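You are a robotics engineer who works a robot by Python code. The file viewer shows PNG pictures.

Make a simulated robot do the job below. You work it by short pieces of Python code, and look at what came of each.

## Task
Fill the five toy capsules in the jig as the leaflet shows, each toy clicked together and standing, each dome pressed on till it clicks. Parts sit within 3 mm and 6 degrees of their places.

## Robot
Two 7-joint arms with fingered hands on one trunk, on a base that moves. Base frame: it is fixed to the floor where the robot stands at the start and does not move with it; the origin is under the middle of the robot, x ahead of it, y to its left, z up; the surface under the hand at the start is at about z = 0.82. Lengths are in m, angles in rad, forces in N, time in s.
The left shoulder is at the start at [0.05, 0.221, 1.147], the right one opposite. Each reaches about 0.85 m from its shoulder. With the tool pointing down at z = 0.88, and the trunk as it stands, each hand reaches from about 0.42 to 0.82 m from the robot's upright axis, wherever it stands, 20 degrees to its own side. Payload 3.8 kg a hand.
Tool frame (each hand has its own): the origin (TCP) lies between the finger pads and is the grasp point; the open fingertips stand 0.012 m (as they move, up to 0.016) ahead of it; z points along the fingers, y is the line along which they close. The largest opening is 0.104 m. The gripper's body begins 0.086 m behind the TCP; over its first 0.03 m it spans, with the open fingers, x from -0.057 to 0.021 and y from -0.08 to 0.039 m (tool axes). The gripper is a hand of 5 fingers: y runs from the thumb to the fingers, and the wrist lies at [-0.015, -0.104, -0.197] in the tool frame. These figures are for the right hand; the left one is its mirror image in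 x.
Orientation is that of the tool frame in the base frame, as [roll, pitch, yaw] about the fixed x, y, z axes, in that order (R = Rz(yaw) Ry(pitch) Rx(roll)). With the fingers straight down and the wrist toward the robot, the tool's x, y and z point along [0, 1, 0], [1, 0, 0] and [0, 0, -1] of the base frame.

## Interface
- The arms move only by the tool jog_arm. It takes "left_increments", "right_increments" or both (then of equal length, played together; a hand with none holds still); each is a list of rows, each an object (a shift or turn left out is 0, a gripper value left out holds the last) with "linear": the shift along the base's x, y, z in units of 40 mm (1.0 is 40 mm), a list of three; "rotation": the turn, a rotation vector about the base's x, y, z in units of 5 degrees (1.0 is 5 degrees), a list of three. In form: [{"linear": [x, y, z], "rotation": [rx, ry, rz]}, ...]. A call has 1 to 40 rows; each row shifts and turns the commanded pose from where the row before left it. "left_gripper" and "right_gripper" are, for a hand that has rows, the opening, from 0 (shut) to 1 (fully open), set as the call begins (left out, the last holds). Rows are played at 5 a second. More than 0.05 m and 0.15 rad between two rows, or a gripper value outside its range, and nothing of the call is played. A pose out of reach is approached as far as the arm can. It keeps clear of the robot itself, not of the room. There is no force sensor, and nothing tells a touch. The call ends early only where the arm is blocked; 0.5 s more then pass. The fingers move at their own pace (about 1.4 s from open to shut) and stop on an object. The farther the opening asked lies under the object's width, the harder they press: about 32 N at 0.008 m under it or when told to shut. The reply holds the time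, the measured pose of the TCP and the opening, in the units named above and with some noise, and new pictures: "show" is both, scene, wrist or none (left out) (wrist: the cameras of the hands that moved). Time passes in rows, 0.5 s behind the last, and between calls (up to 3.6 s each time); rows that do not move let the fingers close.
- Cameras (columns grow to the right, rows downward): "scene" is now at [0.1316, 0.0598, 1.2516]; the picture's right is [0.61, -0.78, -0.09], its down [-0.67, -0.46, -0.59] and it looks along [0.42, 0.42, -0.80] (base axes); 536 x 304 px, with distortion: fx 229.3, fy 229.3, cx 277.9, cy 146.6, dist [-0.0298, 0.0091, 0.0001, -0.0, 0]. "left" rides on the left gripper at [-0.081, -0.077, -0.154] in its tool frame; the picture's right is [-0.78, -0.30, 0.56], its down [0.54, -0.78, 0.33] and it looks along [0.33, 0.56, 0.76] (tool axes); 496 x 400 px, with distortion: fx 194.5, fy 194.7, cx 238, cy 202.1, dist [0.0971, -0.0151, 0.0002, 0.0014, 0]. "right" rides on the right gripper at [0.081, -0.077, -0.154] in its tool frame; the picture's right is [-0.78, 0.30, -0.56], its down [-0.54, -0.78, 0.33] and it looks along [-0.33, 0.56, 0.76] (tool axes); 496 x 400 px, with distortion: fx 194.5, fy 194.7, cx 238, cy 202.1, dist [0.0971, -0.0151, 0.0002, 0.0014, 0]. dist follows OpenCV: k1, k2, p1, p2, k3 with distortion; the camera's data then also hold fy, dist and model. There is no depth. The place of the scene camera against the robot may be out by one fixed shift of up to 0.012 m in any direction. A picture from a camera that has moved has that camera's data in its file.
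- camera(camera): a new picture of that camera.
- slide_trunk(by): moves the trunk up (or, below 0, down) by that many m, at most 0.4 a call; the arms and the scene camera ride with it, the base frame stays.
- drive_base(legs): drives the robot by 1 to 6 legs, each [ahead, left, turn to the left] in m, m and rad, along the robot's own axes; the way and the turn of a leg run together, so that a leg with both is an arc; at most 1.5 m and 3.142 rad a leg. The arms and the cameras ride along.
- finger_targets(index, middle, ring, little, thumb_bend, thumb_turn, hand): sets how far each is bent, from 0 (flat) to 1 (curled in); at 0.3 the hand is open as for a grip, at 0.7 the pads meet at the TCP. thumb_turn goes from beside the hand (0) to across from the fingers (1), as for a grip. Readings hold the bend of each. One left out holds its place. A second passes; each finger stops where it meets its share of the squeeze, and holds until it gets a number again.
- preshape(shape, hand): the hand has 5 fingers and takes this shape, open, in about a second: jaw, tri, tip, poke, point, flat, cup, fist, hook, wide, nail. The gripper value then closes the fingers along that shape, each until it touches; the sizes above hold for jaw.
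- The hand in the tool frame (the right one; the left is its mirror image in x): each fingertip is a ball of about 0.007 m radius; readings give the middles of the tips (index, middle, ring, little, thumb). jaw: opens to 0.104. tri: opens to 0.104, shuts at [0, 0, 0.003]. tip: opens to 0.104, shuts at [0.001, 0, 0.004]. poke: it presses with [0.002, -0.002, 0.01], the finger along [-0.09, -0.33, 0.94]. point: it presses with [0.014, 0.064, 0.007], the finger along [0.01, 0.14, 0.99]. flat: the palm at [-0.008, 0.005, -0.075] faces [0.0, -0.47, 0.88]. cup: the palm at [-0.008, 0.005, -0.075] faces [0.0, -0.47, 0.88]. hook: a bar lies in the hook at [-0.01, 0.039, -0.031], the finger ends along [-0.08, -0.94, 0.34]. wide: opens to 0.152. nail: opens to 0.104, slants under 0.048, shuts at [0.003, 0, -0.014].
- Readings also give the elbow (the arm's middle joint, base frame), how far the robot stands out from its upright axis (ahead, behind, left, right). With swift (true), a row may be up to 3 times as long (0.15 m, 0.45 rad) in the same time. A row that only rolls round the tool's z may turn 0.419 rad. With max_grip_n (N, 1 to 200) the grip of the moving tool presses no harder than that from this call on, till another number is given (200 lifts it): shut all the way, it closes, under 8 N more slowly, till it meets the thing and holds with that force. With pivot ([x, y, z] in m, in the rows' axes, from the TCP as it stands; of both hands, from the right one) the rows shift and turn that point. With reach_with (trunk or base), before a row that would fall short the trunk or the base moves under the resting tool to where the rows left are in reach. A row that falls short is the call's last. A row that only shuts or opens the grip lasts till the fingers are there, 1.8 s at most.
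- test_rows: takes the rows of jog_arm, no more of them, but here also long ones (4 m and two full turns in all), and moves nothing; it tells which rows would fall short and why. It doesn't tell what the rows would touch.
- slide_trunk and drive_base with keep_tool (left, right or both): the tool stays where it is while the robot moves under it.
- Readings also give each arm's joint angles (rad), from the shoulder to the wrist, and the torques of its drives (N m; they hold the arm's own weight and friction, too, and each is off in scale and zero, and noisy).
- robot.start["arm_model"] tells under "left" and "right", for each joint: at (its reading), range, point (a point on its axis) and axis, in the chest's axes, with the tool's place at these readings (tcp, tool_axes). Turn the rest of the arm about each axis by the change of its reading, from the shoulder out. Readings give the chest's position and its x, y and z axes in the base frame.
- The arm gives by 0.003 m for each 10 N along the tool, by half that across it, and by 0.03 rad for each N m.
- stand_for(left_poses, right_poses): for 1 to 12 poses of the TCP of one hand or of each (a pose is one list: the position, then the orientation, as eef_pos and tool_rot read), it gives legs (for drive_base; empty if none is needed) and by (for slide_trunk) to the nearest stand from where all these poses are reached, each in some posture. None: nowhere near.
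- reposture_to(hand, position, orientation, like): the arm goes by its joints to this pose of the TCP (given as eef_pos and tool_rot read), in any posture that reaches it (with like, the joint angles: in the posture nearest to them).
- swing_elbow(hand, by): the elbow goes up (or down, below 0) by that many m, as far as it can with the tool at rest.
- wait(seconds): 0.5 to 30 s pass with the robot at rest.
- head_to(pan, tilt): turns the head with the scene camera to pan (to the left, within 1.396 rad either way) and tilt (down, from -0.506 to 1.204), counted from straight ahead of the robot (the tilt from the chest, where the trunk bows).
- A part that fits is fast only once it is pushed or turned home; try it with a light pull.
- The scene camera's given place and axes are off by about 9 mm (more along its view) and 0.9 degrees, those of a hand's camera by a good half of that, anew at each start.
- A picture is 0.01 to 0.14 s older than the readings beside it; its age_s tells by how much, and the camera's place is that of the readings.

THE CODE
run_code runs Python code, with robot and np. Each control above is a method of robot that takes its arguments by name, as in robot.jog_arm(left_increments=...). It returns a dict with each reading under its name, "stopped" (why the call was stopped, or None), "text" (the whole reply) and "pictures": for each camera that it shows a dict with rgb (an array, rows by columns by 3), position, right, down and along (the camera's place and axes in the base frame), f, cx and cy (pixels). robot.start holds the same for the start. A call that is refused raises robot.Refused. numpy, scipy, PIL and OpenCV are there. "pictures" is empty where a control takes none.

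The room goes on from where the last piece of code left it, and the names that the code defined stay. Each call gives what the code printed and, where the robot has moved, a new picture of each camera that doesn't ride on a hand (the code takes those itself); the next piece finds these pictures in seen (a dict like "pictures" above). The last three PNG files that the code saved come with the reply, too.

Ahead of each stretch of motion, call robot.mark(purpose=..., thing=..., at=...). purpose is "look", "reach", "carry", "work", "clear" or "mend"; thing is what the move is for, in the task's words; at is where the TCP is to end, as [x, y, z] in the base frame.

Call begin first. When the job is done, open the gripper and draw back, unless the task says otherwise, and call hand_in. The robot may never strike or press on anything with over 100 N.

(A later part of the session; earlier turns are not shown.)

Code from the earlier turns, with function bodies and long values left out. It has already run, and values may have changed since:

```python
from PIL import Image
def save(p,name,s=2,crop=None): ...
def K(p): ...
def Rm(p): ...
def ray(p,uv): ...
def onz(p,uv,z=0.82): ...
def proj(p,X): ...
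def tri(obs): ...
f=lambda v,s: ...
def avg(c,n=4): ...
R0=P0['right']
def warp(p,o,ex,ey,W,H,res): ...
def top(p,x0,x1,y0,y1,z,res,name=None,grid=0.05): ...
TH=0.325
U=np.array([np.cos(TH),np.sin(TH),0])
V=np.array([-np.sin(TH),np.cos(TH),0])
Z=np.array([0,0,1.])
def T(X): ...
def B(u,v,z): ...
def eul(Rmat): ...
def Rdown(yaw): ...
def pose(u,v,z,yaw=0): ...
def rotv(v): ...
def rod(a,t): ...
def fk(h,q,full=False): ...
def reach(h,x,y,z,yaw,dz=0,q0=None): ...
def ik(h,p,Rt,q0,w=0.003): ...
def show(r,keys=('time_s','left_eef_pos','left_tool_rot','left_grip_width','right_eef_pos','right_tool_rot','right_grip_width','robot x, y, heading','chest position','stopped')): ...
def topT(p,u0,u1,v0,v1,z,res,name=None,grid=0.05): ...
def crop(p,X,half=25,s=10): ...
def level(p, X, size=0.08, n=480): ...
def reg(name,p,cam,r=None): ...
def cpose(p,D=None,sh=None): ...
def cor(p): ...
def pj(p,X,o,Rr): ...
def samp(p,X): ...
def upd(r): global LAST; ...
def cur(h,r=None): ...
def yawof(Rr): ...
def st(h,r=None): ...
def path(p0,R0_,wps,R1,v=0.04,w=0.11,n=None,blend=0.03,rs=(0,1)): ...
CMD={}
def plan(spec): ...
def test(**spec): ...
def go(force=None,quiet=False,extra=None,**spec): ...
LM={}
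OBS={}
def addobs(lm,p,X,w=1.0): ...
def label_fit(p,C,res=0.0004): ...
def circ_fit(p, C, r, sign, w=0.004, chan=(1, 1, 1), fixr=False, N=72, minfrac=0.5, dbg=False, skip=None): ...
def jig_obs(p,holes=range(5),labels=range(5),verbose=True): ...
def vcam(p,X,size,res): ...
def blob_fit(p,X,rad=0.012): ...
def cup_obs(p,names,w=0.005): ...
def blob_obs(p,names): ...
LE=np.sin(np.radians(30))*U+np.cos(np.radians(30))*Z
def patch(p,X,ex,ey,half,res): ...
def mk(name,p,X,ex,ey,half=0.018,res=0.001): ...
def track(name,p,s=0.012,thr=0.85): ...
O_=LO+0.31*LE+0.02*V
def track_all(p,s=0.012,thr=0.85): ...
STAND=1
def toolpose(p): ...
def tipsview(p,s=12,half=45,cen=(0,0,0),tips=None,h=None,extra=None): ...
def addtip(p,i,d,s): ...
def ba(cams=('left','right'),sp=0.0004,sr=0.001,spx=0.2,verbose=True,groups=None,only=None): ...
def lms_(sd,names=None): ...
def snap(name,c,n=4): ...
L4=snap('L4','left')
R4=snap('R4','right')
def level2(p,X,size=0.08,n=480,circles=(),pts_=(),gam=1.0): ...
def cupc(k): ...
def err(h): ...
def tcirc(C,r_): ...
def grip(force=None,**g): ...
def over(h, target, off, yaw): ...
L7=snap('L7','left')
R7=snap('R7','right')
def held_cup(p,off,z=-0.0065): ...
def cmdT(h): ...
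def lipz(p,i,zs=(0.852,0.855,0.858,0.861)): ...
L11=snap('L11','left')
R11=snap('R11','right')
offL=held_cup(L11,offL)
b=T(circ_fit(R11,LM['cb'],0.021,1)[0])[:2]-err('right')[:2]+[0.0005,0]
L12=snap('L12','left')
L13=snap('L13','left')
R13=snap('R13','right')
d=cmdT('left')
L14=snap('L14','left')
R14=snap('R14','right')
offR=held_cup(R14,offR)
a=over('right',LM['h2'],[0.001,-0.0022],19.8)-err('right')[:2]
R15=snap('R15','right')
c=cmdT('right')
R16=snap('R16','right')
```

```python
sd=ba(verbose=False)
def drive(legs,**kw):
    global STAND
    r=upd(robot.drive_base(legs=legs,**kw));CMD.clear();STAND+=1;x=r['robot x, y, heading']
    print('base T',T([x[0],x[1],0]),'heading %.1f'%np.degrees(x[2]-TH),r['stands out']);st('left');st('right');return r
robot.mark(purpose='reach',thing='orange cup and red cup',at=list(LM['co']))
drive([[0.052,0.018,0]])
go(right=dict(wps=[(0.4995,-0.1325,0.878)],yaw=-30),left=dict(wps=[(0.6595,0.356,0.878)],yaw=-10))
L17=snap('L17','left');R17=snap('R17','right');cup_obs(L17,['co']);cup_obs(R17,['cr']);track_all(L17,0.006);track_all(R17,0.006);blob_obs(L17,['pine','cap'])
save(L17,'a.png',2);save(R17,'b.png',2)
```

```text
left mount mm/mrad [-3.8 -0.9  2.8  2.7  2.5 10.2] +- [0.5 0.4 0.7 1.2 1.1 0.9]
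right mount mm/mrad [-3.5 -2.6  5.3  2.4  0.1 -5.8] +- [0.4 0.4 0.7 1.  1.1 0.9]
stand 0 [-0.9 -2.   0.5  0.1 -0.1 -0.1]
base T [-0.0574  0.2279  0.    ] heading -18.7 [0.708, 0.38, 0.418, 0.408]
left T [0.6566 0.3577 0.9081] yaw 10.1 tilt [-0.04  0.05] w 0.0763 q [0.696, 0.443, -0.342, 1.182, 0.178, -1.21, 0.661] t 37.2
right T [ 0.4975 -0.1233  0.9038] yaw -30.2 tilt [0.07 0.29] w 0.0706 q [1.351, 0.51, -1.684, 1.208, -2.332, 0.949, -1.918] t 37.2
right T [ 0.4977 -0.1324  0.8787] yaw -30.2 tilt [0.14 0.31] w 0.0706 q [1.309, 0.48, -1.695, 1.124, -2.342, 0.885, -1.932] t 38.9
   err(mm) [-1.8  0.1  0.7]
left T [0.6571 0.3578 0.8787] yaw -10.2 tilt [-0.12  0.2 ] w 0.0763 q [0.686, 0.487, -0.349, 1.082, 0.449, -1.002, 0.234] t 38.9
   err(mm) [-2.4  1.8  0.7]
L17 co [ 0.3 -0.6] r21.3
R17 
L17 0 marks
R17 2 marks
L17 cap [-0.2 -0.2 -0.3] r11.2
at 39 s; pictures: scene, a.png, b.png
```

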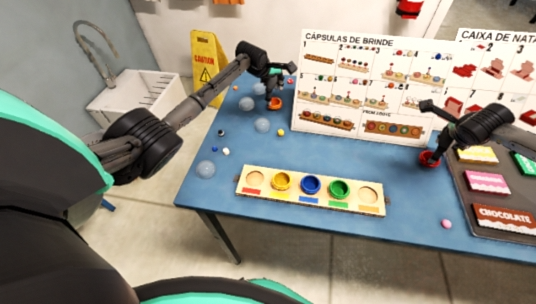

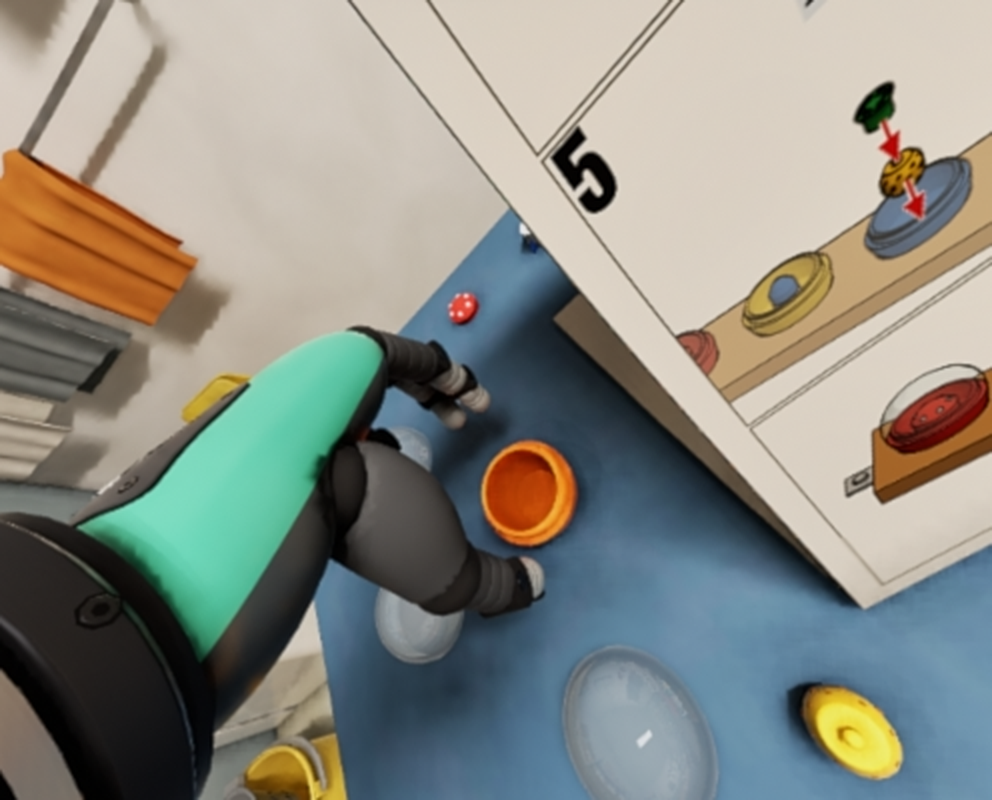

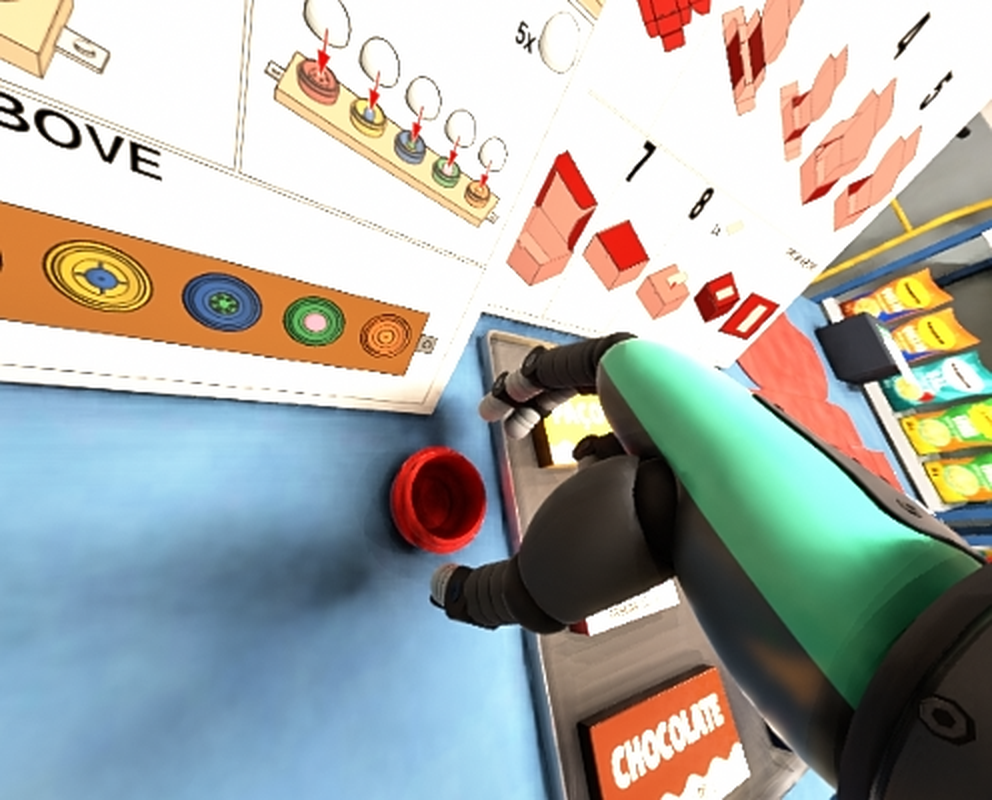

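```python
x=circ_fit(R17,LM['cr'],0.021,1,minfrac=0.35);print(T(x[0]),x[1:],T(LM['cr']))
a=T(circ_fit(L17,LM['co'],0.021,1)[0])[:2]-err('left')[:2];b=np.array([0.5002,-0.1325])-err('right')[:2]
go(left=dict(wps=[(a[0],a[1],0.865),(a[0],a[1],0.8428)],v=0.015),right=dict(wps=[(b[0],b[1],0.865),(b[0],b[1],0.8425)],v=0.015))
grip(7,left=0,right=0)
L18=snap('L18','left');R18=snap('R18','right');offL=held_cup(L18,[0,-0.002]);offR=held_cup(R18,[0,-0.002])
Image.fromarray(np.hstack([tipsview(L18,6,50),tipsview(R18,6,50)])).save('a.png')
```

```text
[ 0.4985 -0.1327  0.8481] (np.float64(0.021446156127499946), np.float64(0.00017821701655461718), np.float64(0.7083333333333334)) [ 0.4991 -0.1324  0.8481]
left T [0.6608 0.3552 0.8447] yaw -10.1 tilt [-0.    0.18] w 0.0763 q [0.696, 0.445, -0.363, 0.958, 0.436, -0.899, 0.211] t 40.3
   err(mm) [-1.1  1.2  1.9]
right T [ 0.5009 -0.1337  0.843 ] yaw -30.1 tilt [ 0.12 -0.2 ] w 0.0706 q [1.255, 0.415, -1.71, 1.004, -2.368, 0.815, -1.925] t 40.3
   err(mm) [-1.1 -1.2  0.5]
left T [0.6607 0.3552 0.8447] yaw -10.1 tilt [-0.    0.18] w 0.048 q [0.696, 0.445, -0.363, 0.958, 0.436, -0.901, 0.213] t 42.1
   tips [[-0.0088, 0.0285, 0.0043], [0.0079, 0.0294, 0.0044], [-0.0001, -0.0359, 0.0033]]
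right T [ 0.501  -0.1339  0.8432] yaw -30.1 tilt [ 0.12 -0.2 ] w 0.0463 q [1.255, 0.415, -1.71, 1.004, -2.368, 0.815, -1.925] t 42.1
   tips [[0.0089, 0.0303, 0.0038], [-0.0087, 0.0295, 0.0044], [0.0007, -0.0346, 0.0033]]
L18 cup in tool [ 0.0002 -0.0055 -0.0065] (np.float64(0.020976528856819505), np.float64(0.00013105711105736124), np.float64(0.8333333333333334))
R18 cup in tool [ 0.0002 -0.0024 -0.0065] (np.float64(0.02225981174493001), np.float64(0.0003207928503597804), np.float64(0.6944444444444445))
at 42 s; pictures: scene, a.png
```

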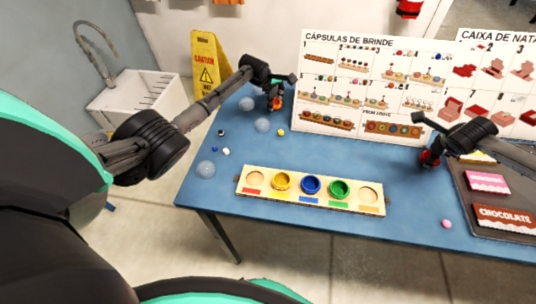

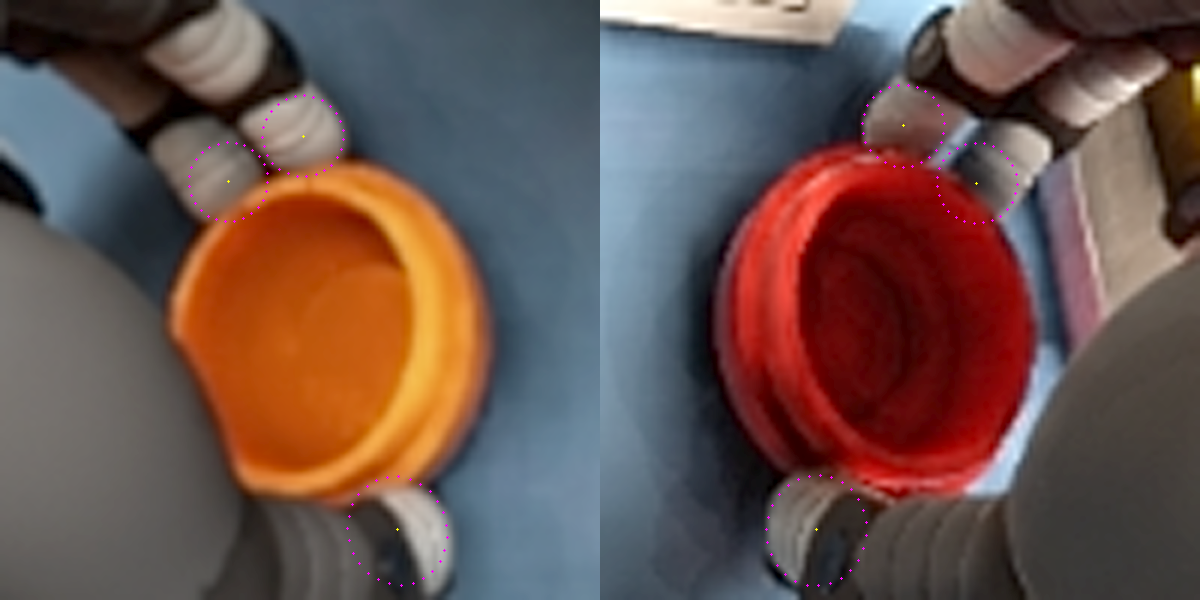

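```python
a=over('right',LM['h0'],[0.001,-0.002],30);c=cmdT('right');d=cmdT('left')
robot.mark(purpose='carry',thing='red cup to the jig',at=list(B(*a,0.852)))
go(right=dict(wps=[(c[0]-0.003,c[1],0.89),(0.44,0.05,0.915),(a[0]+0.01,a[1]-0.02,0.91),(a[0],a[1],0.895),(a[0],a[1],0.877)],yaw=30,rs=(0.1,0.9)),left=dict(wps=[(d[0],d[1],0.905),(0.60,0.40,0.92)],yaw=-15,rs=(0.3,1)))
L19=snap('L19','left');R19=snap('R19','right')
offR=held_cup(R19,offR);offL=held_cup(L19,offL,-0.004);jig_obs(R19,holes=[]);track_all(R19,0.005);blob_obs(R19,['stem','nose','pine'])
save(R19,'b.png',2)
```

```text
right T [0.351  0.3503 0.8776] yaw 30.0 tilt [0.08 0.05] w 0.0465 q [1.147, -0.096, -1.738, 1.438, -2.541, 0.972, -2.175] t 46.2
   err(mm) [-1.1 -0.5  0.6]
left T [0.5966 0.4002 0.9219] yaw -15.1 tilt [-0.11  0.15] w 0.0468 q [0.429, 0.688, -0.211, 1.506, 0.607, -1.148, 0.201] t 46.2
   err(mm) [-3.4  0.2  1.9]
R19 cup in tool [ 0.0023 -0.0014 -0.0065] (np.float64(0.02232829246153297), np.float64(0.00031193522821983805), np.float64(0.5138888888888888))
L19 cup in tool [ 0.0025 -0.0024 -0.004 ] (np.float64(0.021051227382210637), np.float64(0.0002504225273564605), np.float64(0.8194444444444444))
R19 l1 [0.9 3.7] [15.1 49.2]
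R19 0 marks
R19 stem [-1.7  0.4 -1.5] r9.9 | nose [-1.3  0.9 -0.7] r8.5
at 46 s; pictures: scene, b.png
```

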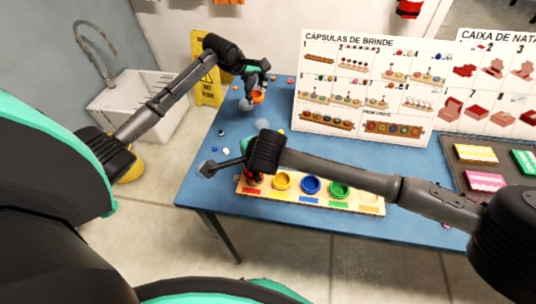

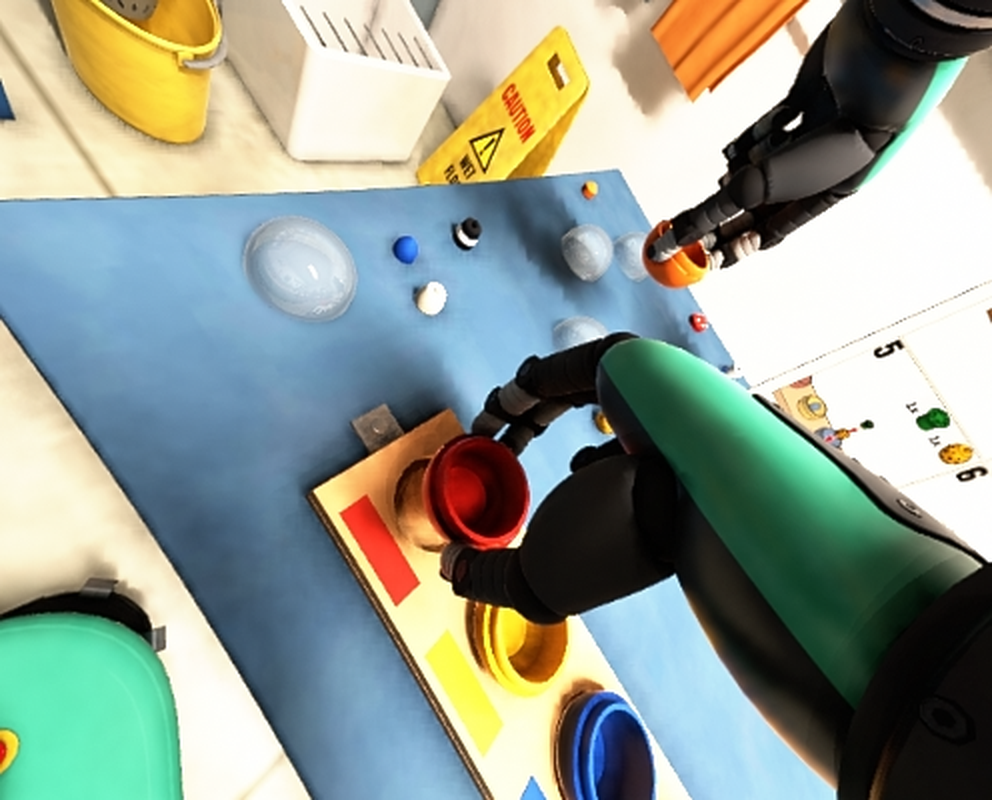

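```python
for k in ['h0','h1','h2','h3','l0','l1','l2','l3','l4']: print(k,T(LM[k]))
dj=(LM['h3']-LM['h0'])/3;dl=LM['l3']-LM['h3'];LM['h4']=LM['h3']+dj
for i in (0,1): LM['l%d'%i]=LM['h%d'%i]+dl
OBS.pop(('l1','R19'))
x=circ_fit(R19,LM['h0'],0.0252,1,fixr=True,minfrac=0.25,w=0.003);print(T(x[0]-LM['h0']),x[1:])
def rect(C,a,b):
    t=np.linspace(-1,1,15)[:,None];return np.r_[C+a*U+t*b*V,C-a*U+t*b*V,C+t*a*U+b*V,C+t*a*U-b*V]
Image.fromarray(tipsview(R19,8,60,(0,-0.01,0.04),extra=[tcirc(LM['h0'],0.0252),rect(LM['l0'],0.0075,0.025)])).save('a.png')
```

```text
h0 [0.3499 0.3506 0.837 ]
h1 [0.3506 0.2754 0.8369]
h2 [0.3513 0.2002 0.8369]
h3 [0.352  0.1252 0.837 ]
l0 [0.3114 0.3506 0.8371]
l1 [0.309 0.274 0.84 ]
l2 [0.3128 0.2    0.837 ]
l3 [0.3135 0.1248 0.8371]
l4 [0.3141 0.0496 0.837 ]
[-0.002   0.0006  0.    ] (0.0252, np.float64(0.0002759113324646259), np.float64(0.4305555555555555))
at 46 s; pictures: a.png
```

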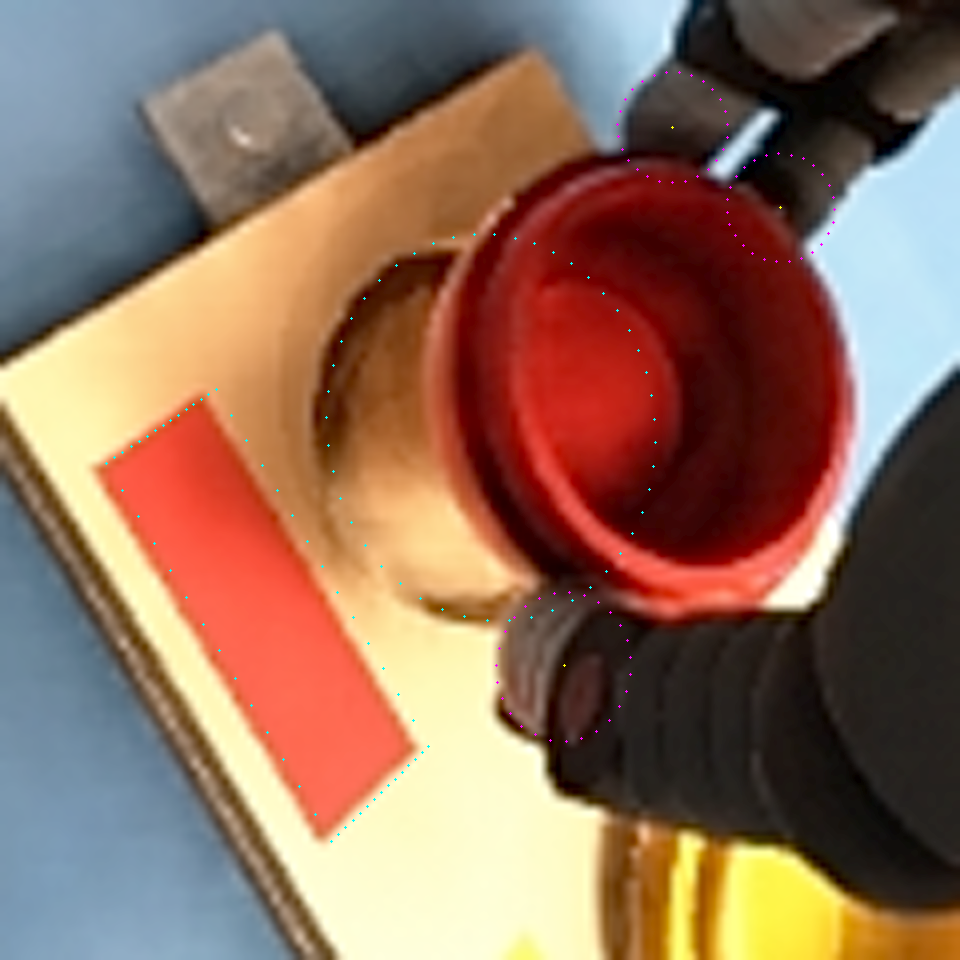

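```python
a=over('right',LM['h0']+B(-0.0018,0.0006,0),[0.002,-0.0016],30)-err('right')[:2]
go(right=dict(wps=[(a[0],a[1],0.866),(a[0],a[1],0.8505)],v=0.012))
robot.mark(purpose='clear',thing='red cup',at=list(CMD['right'][0]+0.04*Z))
grip(right=0.68)
R20=snap('R20','right');lipz(R20,0)
Image.fromarray(tipsview(R20,5,60)).save('a.png')
LM['strp']=B(0.499,0.503,0.83);LM['cone']=B(0.822,0.393,0.83);LM['rock']=B(0.82,0.246,0.83)
def sheet(items,name,size=0.04,n=280,cols=5,gam=1.0):
    ims=[level2(p,LM[k] if isinstance(k,str) else k,size,n,gam=gam) for p,k in items]
    while len(ims)%cols: ims.append(np.zeros_like(ims[0]))
    Image.fromarray(np.vstack([np.hstack(ims[i:i+cols]) for i in range(0,len(ims),cols)])).save(name)
sheet([(R20,'stem'),(R14,'stem'),(R20,'nose'),(R14,'nose'),(R20,'strp'),(L14,'strp'),(R20,'otop'),(L4,'otop'),(R14,'cap'),(L17,'cap'),(L4,'cap'),(L4,'cone'),(R4,'cone'),(L7,'rock'),(R16,'pink'),(R7,'pine'),(R4,'pine'),(L17,'pine'),(L11,'stem'),(L11,'nose')],'b.png')
def lf(p,x,y,w=0.06,h=0.035): return warp(p,O_-V*(x-w/2)-LE*(y-h/2),-V,-LE,w+1e-9,h+1e-9,0.000125)
Image.fromarray(np.vstack([np.hstack([lf(R11,0.31,0.048),lf(R0,0.41,0.048),lf(L14,0.105,0.133)]),np.hstack([lf(R4,0.205,0.133),lf(R11,0.305,0.133),lf(R0,0.31,0.048)]),np.hstack([lf(R16,0.29,0.256),lf(R16,0.34,0.256),lf(R11,0.41,0.048)])])).save('c.png')
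```

```text
right T [0.3508 0.3506 0.8525] yaw 30.0 tilt [0.08 0.05] w 0.0465 q [1.0, -0.094, -1.662, 1.377, -2.644, 0.969, -2.271] t 47.5
   err(mm) [-0.8 -0.1  2. ]
right T [0.3509 0.3505 0.8522] yaw 30.0 tilt [0.08 0.05] w 0.0708 q [1.0, -0.094, -1.663, 1.377, -2.646, 0.969, -2.269] t 49.2
   tips [[0.0082, 0.0419, 0.0039], [-0.0089, 0.0422, 0.0038], [-0.0002, -0.0433, 0.0037]]
0.852 [ 2.7 -0.7] [0.0232 0.0003 0.5694]
0.855 [0.5 0.1] [0.0227 0.0003 0.5694]
0.858 [-1.7  0.8] [0.0222 0.0003 0.5694]
0.861 [-3.9  1.5] [0.0218 0.0002 0.5694]
at 49 s; pictures: scene, a.png, b.png, c.png
```

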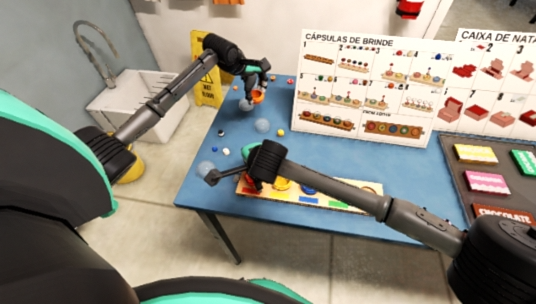

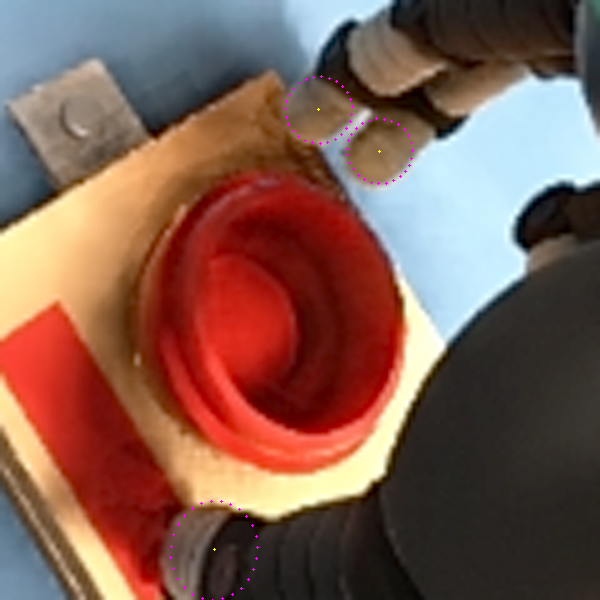

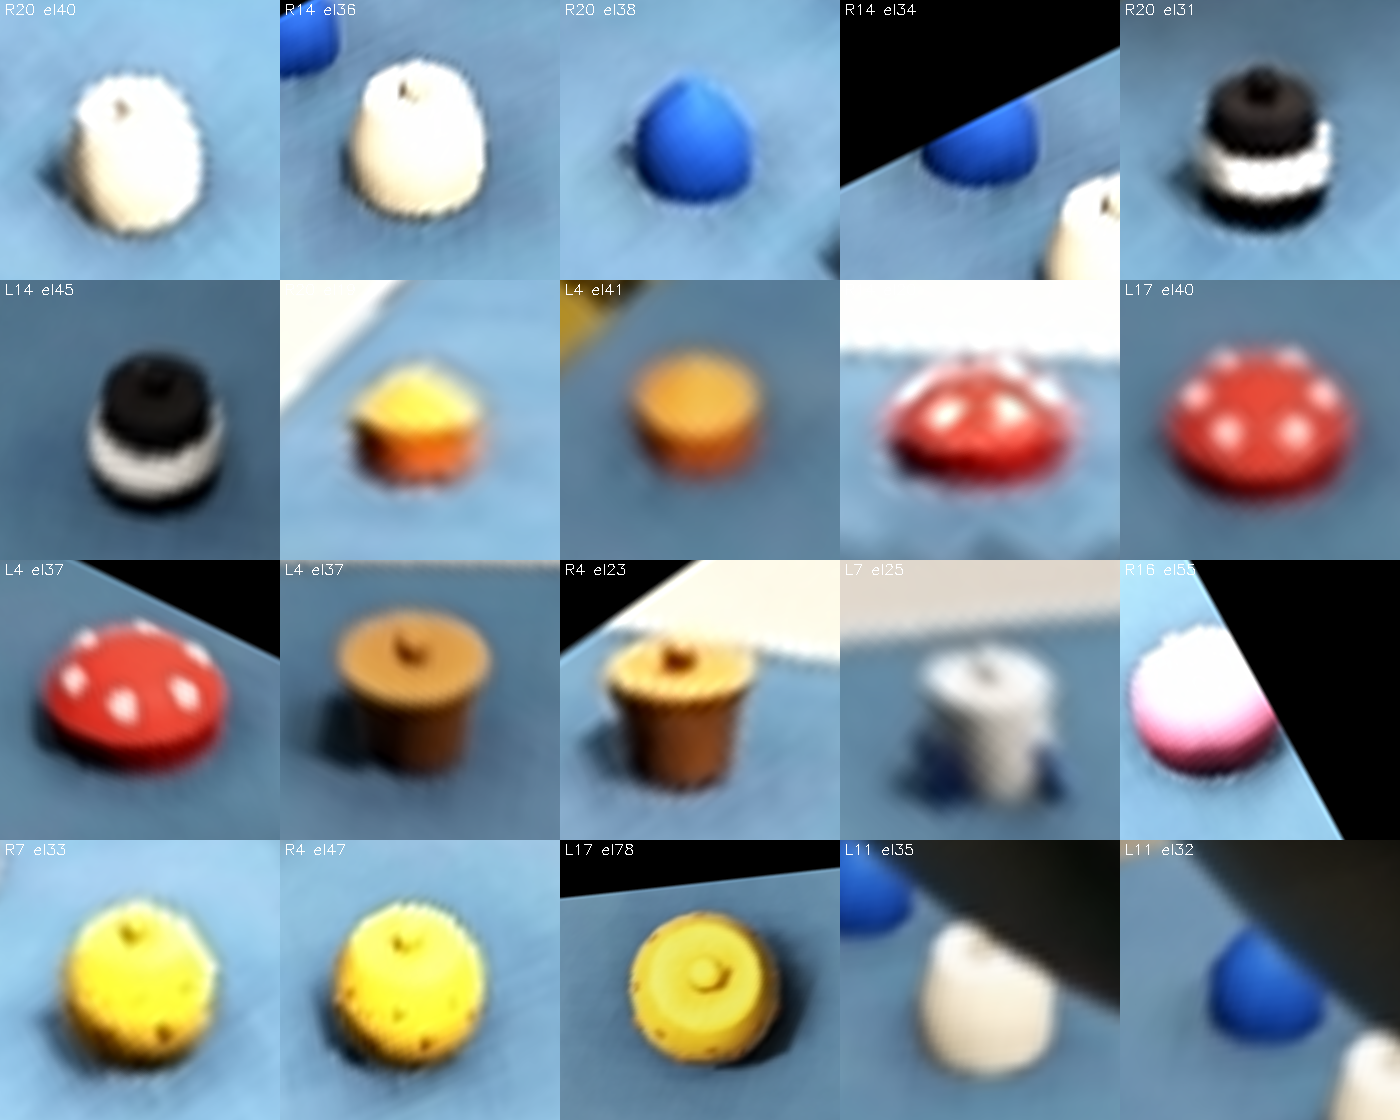

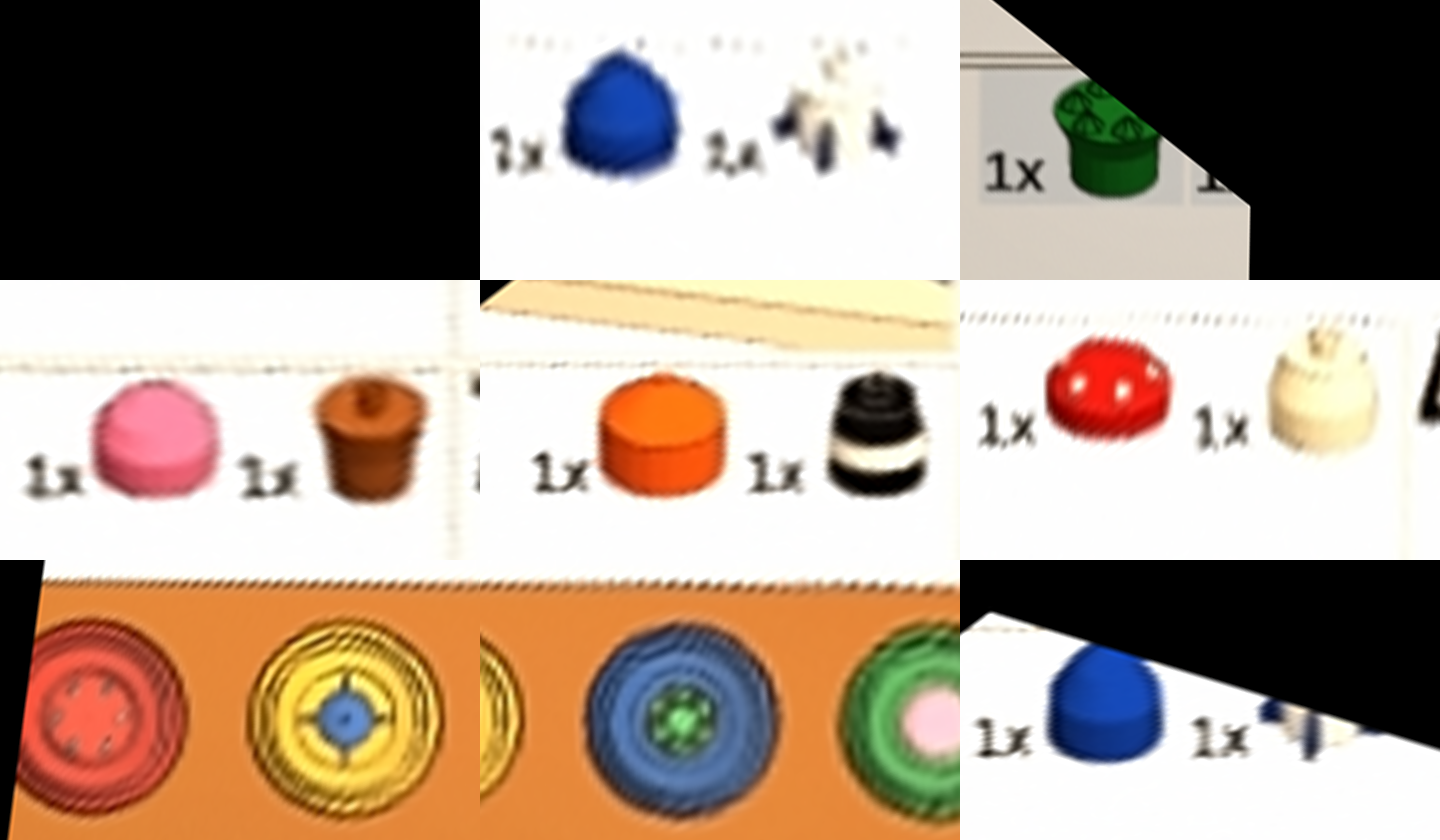

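```python
ZR={'linear':[0.,0.,0.],'rotation':[0.,0.,0.]}
def plan(spec):
    out={};sync=all('delay' not in a for a in spec.values());rows={}
    for h,a in spec.items():
        p0,R0_=CMD.get(h) or cur(h)
        a=dict(a);wps=[B(*w_) for w_ in a.pop('wps')];yaw=a.pop('yaw',None);R1=a.pop('R',None);a.pop('grip',None);dl_=a.pop('delay',0)
        if R1 is None: R1=R0_ if yaw is None else Rdown(np.radians(yaw))
        rows[h]=(p0,R0_,wps,R1,a,dl_)
    n=max(len(path(*x[:4],**x[4]))+x[5] for x in rows.values())
    for h,x in rows.items():
        r_=path(*x[:4],**{**x[4],'n':n}) if sync else [ZR]*x[5]+path(*x[:4],**x[4])
        out[h]=(r_+[ZR]*(n-len(r_)),x[2][-1],x[3])
    return out
a=over('left',LM['h4'],[0.002,-0.003],-35);c=cmdT('right')
spec=dict(right=dict(wps=[(c[0],c[1],0.905),(0.31,-0.135,0.915)],yaw=25,grip=0.68,delay=0),left=dict(wps=[(0.47,0.32,0.92),(a[0]+0.01,a[1]+0.03,0.91),(a[0],a[1],0.895),(a[0],a[1],0.878)],yaw=-35,delay=8))
test(**spec)
robot.mark(purpose='carry',thing='orange cup to the jig',at=list(B(*a,0.853)))
go(**spec)
L21=snap('L21','left');R21=snap('R21','right')
offL=held_cup(L21,offL,-0.004);jig_obs(L21,holes=[],labels=[2,3,4]);track_all(L21,0.005);jig_obs(R21,holes=[],labels=[3,4]);blob_obs(R21,['pink'])
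save(L21,'a.png',2);save(R21,'b.png',2)
Image.fromarray(tipsview(L21,8,60,(0,-0.01,0.04),extra=[tcirc(LM['h4'],0.0252),rect(LM['l4'],0.0075,0.025)])).save('c.png')
```

```text
22 rows: ['right hand would fall short: row 15, 16 (row 15: joint 3, 7 at its end (1 is at the shoulder); short by 0.011 m and 0.0 rad; another posture of the arm reaches the last pose; with reach_with the robot looks for a place from which the rows are in reach)']
Traceback (most recent call last):
  File "code38", line 19, in <module>
    go(**spec)
    ~~^^^^^^^^
  File "code14", line 48, in go
    if 'every row is in reach' not in t and not extra: raise RuntimeError(t)
                                                       ^^^^^^^^^^^^^^^^^^^^^
RuntimeError: right hand would fall short: row 15, 16 (row 15: joint 3, 7 at its end (1 is at the shoulder); short by 0.011 m and 0.0 rad; another posture of the arm reaches the last pose; with reach_with the robot looks for a place from which the rows are in reach)
left fingertips at the last pose, as now bent (base frame): [[0.341, 0.141, 0.876], [0.347, 0.157, 0.876], [0.32, 0.183, 0.945], [0.323, 0.195, 0.951], [0.285, 0.168, 0.877]]
right fingertips at the last pose, as now bent (base frame): [[0.361, 0.006, 0.912], [0.373, -0.007, 0.912], [0.347, -0.053, 0.973], [0.355, -0.062, 0.978], [0.304, -0.06, 0.913]]
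at 49 s; pictures: scene
```

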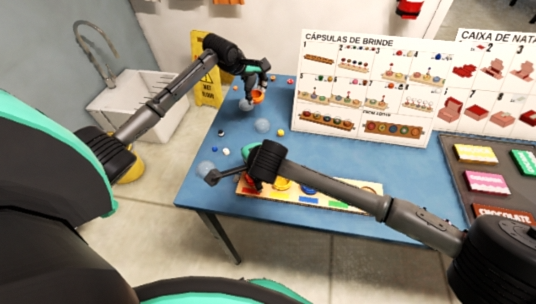

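```python
spec['right']=dict(wps=[(c[0],c[1],0.905),(0.31,-0.16,0.92)],yaw=0,grip=0.68,delay=0)
if test(**spec):
    go(**spec)
    L21=snap('L21','left');R21=snap('R21','right')
    offL=held_cup(L21,offL,-0.004);jig_obs(L21,holes=[],labels=[2,3,4]);track_all(L21,0.005);jig_obs(R21,holes=[],labels=[3,4]);blob_obs(R21,['pink'])
    save(L21,'a.png',2);save(R21,'b.png',2)
    Image.fromarray(tipsview(L21,8,60,(0,-0.01,0.04),extra=[tcirc(LM['h4'],0.0252),rect(LM['l4'],0.0075,0.025)])).save('c.png')
```

```text
22 rows: ['every row is in reach']
right T [ 0.3089 -0.1608  0.9206] yaw 0.0 tilt [0.09 0.11] w 0.0708 q [1.105, 1.246, -1.471, 1.951, -2.239, 0.714, -2.517] t 54.9
   err(mm) [-1.1 -0.8  0.6]
left T [0.3519 0.0478 0.8818] yaw -35.0 tilt [ 0.12 -0.29] w 0.0465 q [0.429, 0.202, -0.874, 1.765, 0.058, -1.328, 0.651] t 54.9
   err(mm) [-2.1  1.2  3.8]
L21 cup in tool [ 0.0013 -0.0024 -0.004 ] (np.float64(0.02151127361828219), np.float64(0.00022016093645505207), np.float64(0.6527777777777778))
L21 l4 [1.  0.5] [15.2 50.7]
L21 9 marks
R21 
R21 pink [ 3.1 -3.7  1.8] r10.0
at 55 s; pictures: scene, a.png, b.png, c.png
```

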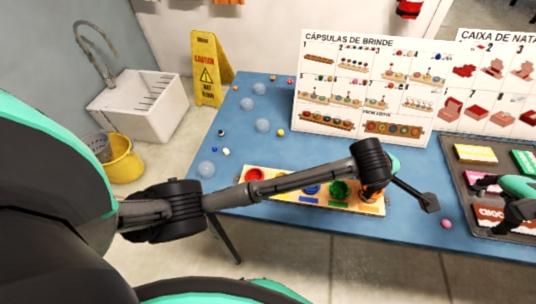

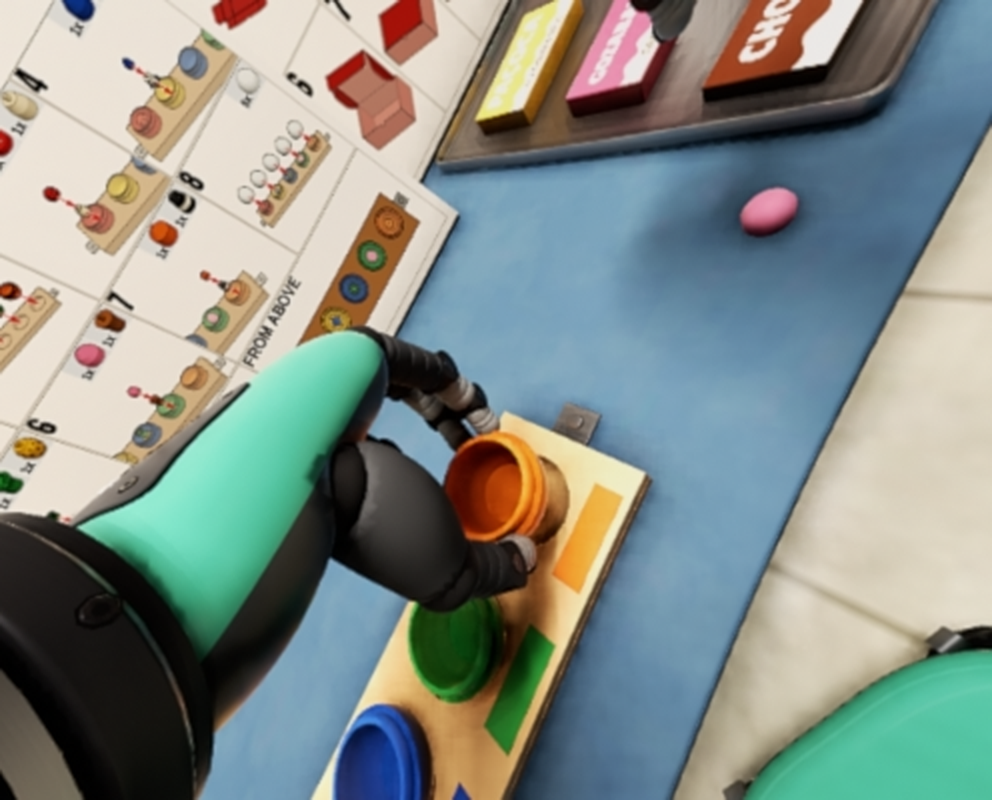

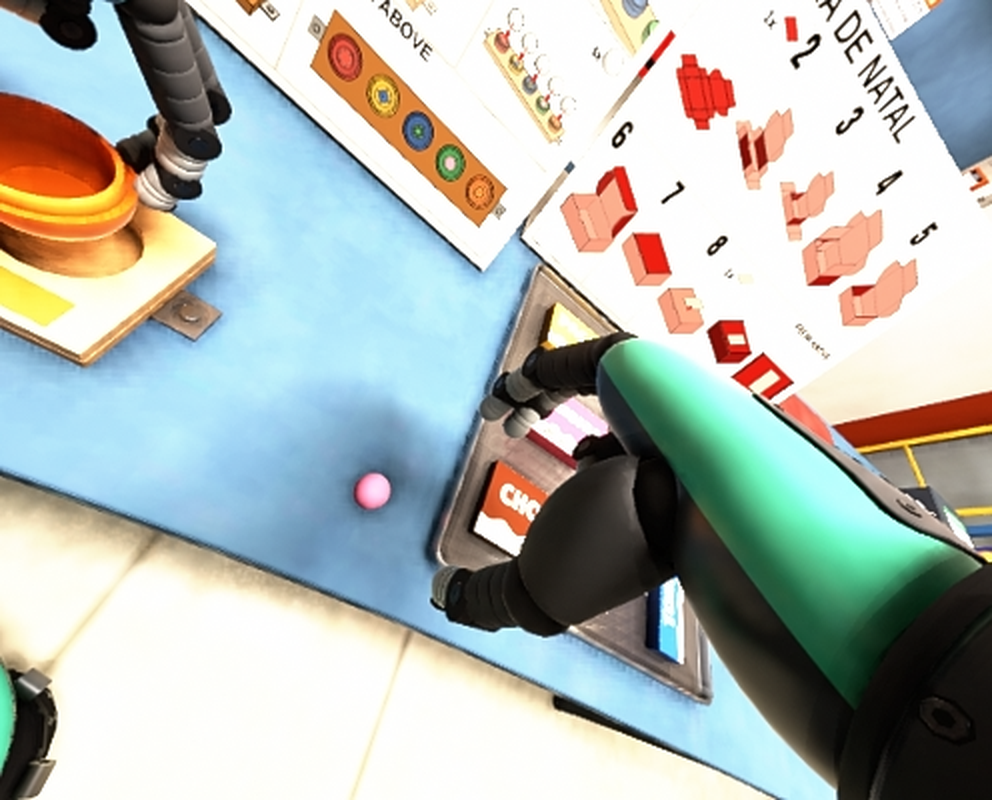

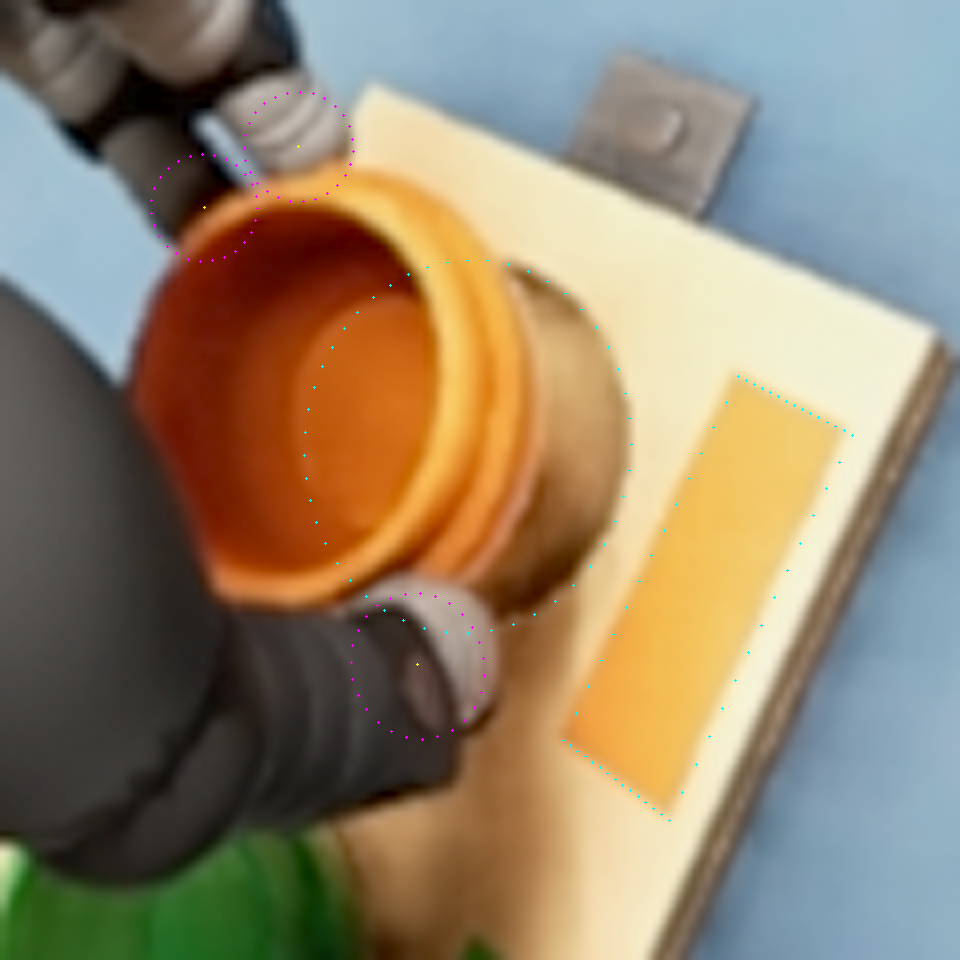

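```python
e=err('left');a=over('left',LM['h4']+B(0.001,0.0005,0),[0.0015,-0.0025],-35)-e[:2]
go(left=dict(wps=[(a[0],a[1],0.866),(a[0],a[1],0.853-e[2])],v=0.012))
L22=snap('L22','left');R22=snap('R22','right');held_cup(L22,offL,-0.004)
robot.mark(purpose='clear',thing='orange cup',at=list(CMD['left'][0]+0.04*Z))
grip(left=0.68)
L23=snap('L23','left');R23=snap('R23','right');lipz(L23,4)
Image.fromarray(np.hstack([tipsview(L23,4,60),level2(R22,LM['h4']+0.02*Z,0.12),level2(R23,LM['h4']+0.02*Z,0.12)])).save('a.png')
blob_obs(L21,['pink']);blob_obs(L23,['pink']);track_all(L23,0.005)
sd=ba(only=['L21','L23','R21','R19','L17','L14','L11']);lms_(sd,['pink','h0','h3','l4','stem','nose','cap','otop','pine'])
```

```text
left T [0.3533 0.0485 0.8521] yaw -35.0 tilt [ 0.12 -0.29] w 0.0465 q [0.407, 0.202, -0.885, 1.698, 0.037, -1.246, 0.66] t 56.1
   err(mm) [-3.7  1.9  2.9]
L22 cup in tool [ 0.0012 -0.0017 -0.004 ] (np.float64(0.02147788205198654), np.float64(0.0001868654050552541), np.float64(0.6666666666666666))
left T [0.3536 0.0488 0.8517] yaw -35.0 tilt [ 0.12 -0.29] w 0.0705 q [0.407, 0.202, -0.885, 1.696, 0.037, -1.244, 0.66] t 57.7
   tips [[-0.0087, 0.0429, 0.0038], [0.0085, 0.0424, 0.0042], [0.0002, -0.0441, 0.003]]
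0.852 [3.1 1.6] [0.022  0.0002 0.6806]
0.855 [1.  1.1] [0.0216 0.0002 0.6806]
0.858 [-1.   0.7] [0.0211 0.0002 0.6806]
0.861 [-3.1  0.2] [0.0207 0.0002 0.6806]
L21 pink [ 2.1 -4.2  3.9] r9.0
L23 pink [ 1.6 -2.8  3.1] r8.8
L23 6 marks
left mount mm/mrad [-3.9 -0.8  2.6  2.3  3.1 10.3] +- [0.5 0.4 0.7 1.  1.  0.8]
right mount mm/mrad [-3.4 -2.7  5.   1.6  0.5 -6. ] +- [0.4 0.4 0.7 1.  1.  0.8]
tips [[0.4, -1.0], [0.8, -1.1], [0.6, 0.6], [-0.3, -1.4], [-0.9, -1.1], [-2.2, 0.6]]
stand 0 [-0.9 -2.   0.4 -0.1 -0.4  0.1]
stand 2 [-0.2 -0.4  0.   1.  -0.2  0.8]
L11 11 rms 0.12 [ 0.3  0.9  0.3  1.  -0.9  2.4] []
L14 5 rms 0.08 [ 0.   0.4 -0.1 -0.   0.2  0.2] []
L17 2 rms 0.12 [-0.1  0.2  0.1  0.3  0.   0.1] []
L21 11 rms 0.10 [-0.2  0.1 -0.6  0.8  0.8  0.3] []
L23 7 rms 0.06 [ 0.3 -0.2  0.1 -0.4 -0.1 -0.3] []
R19 2 rms 0.14 [ 0.3 -0.1  0.1  0.  -0.6 -0.4] []
R21 1 rms 0.24 [-0.2 -0.3 -0.  -0.5  0.4 -0.2] []
cap [0.8207 0.3221 0.826 ] [1.3 0.7 1.3]
h0 [0.3497 0.3504 0.8375] [0.4 0.4 0.8]
h3 [0.3517 0.1252 0.8375] [0.4 0.4 0.8]
l4 [0.3139 0.0498 0.8375] [0.4 0.4 0.8]
nose [0.4381 0.502  0.8229] [0.5 0.6 1.3]
otop [0.7437 0.529  0.8246] [1.2 1.5 1.7]
pine [0.5338 0.3106 0.8311] [0.4 0.4 0.8]
pink [ 0.311  -0.1358  0.8318] [0.7 0.8 1.3]
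stem [0.4325 0.4626 0.826 ] [0.5 0.5 1.2]
at 58 s; pictures: scene, a.png
```

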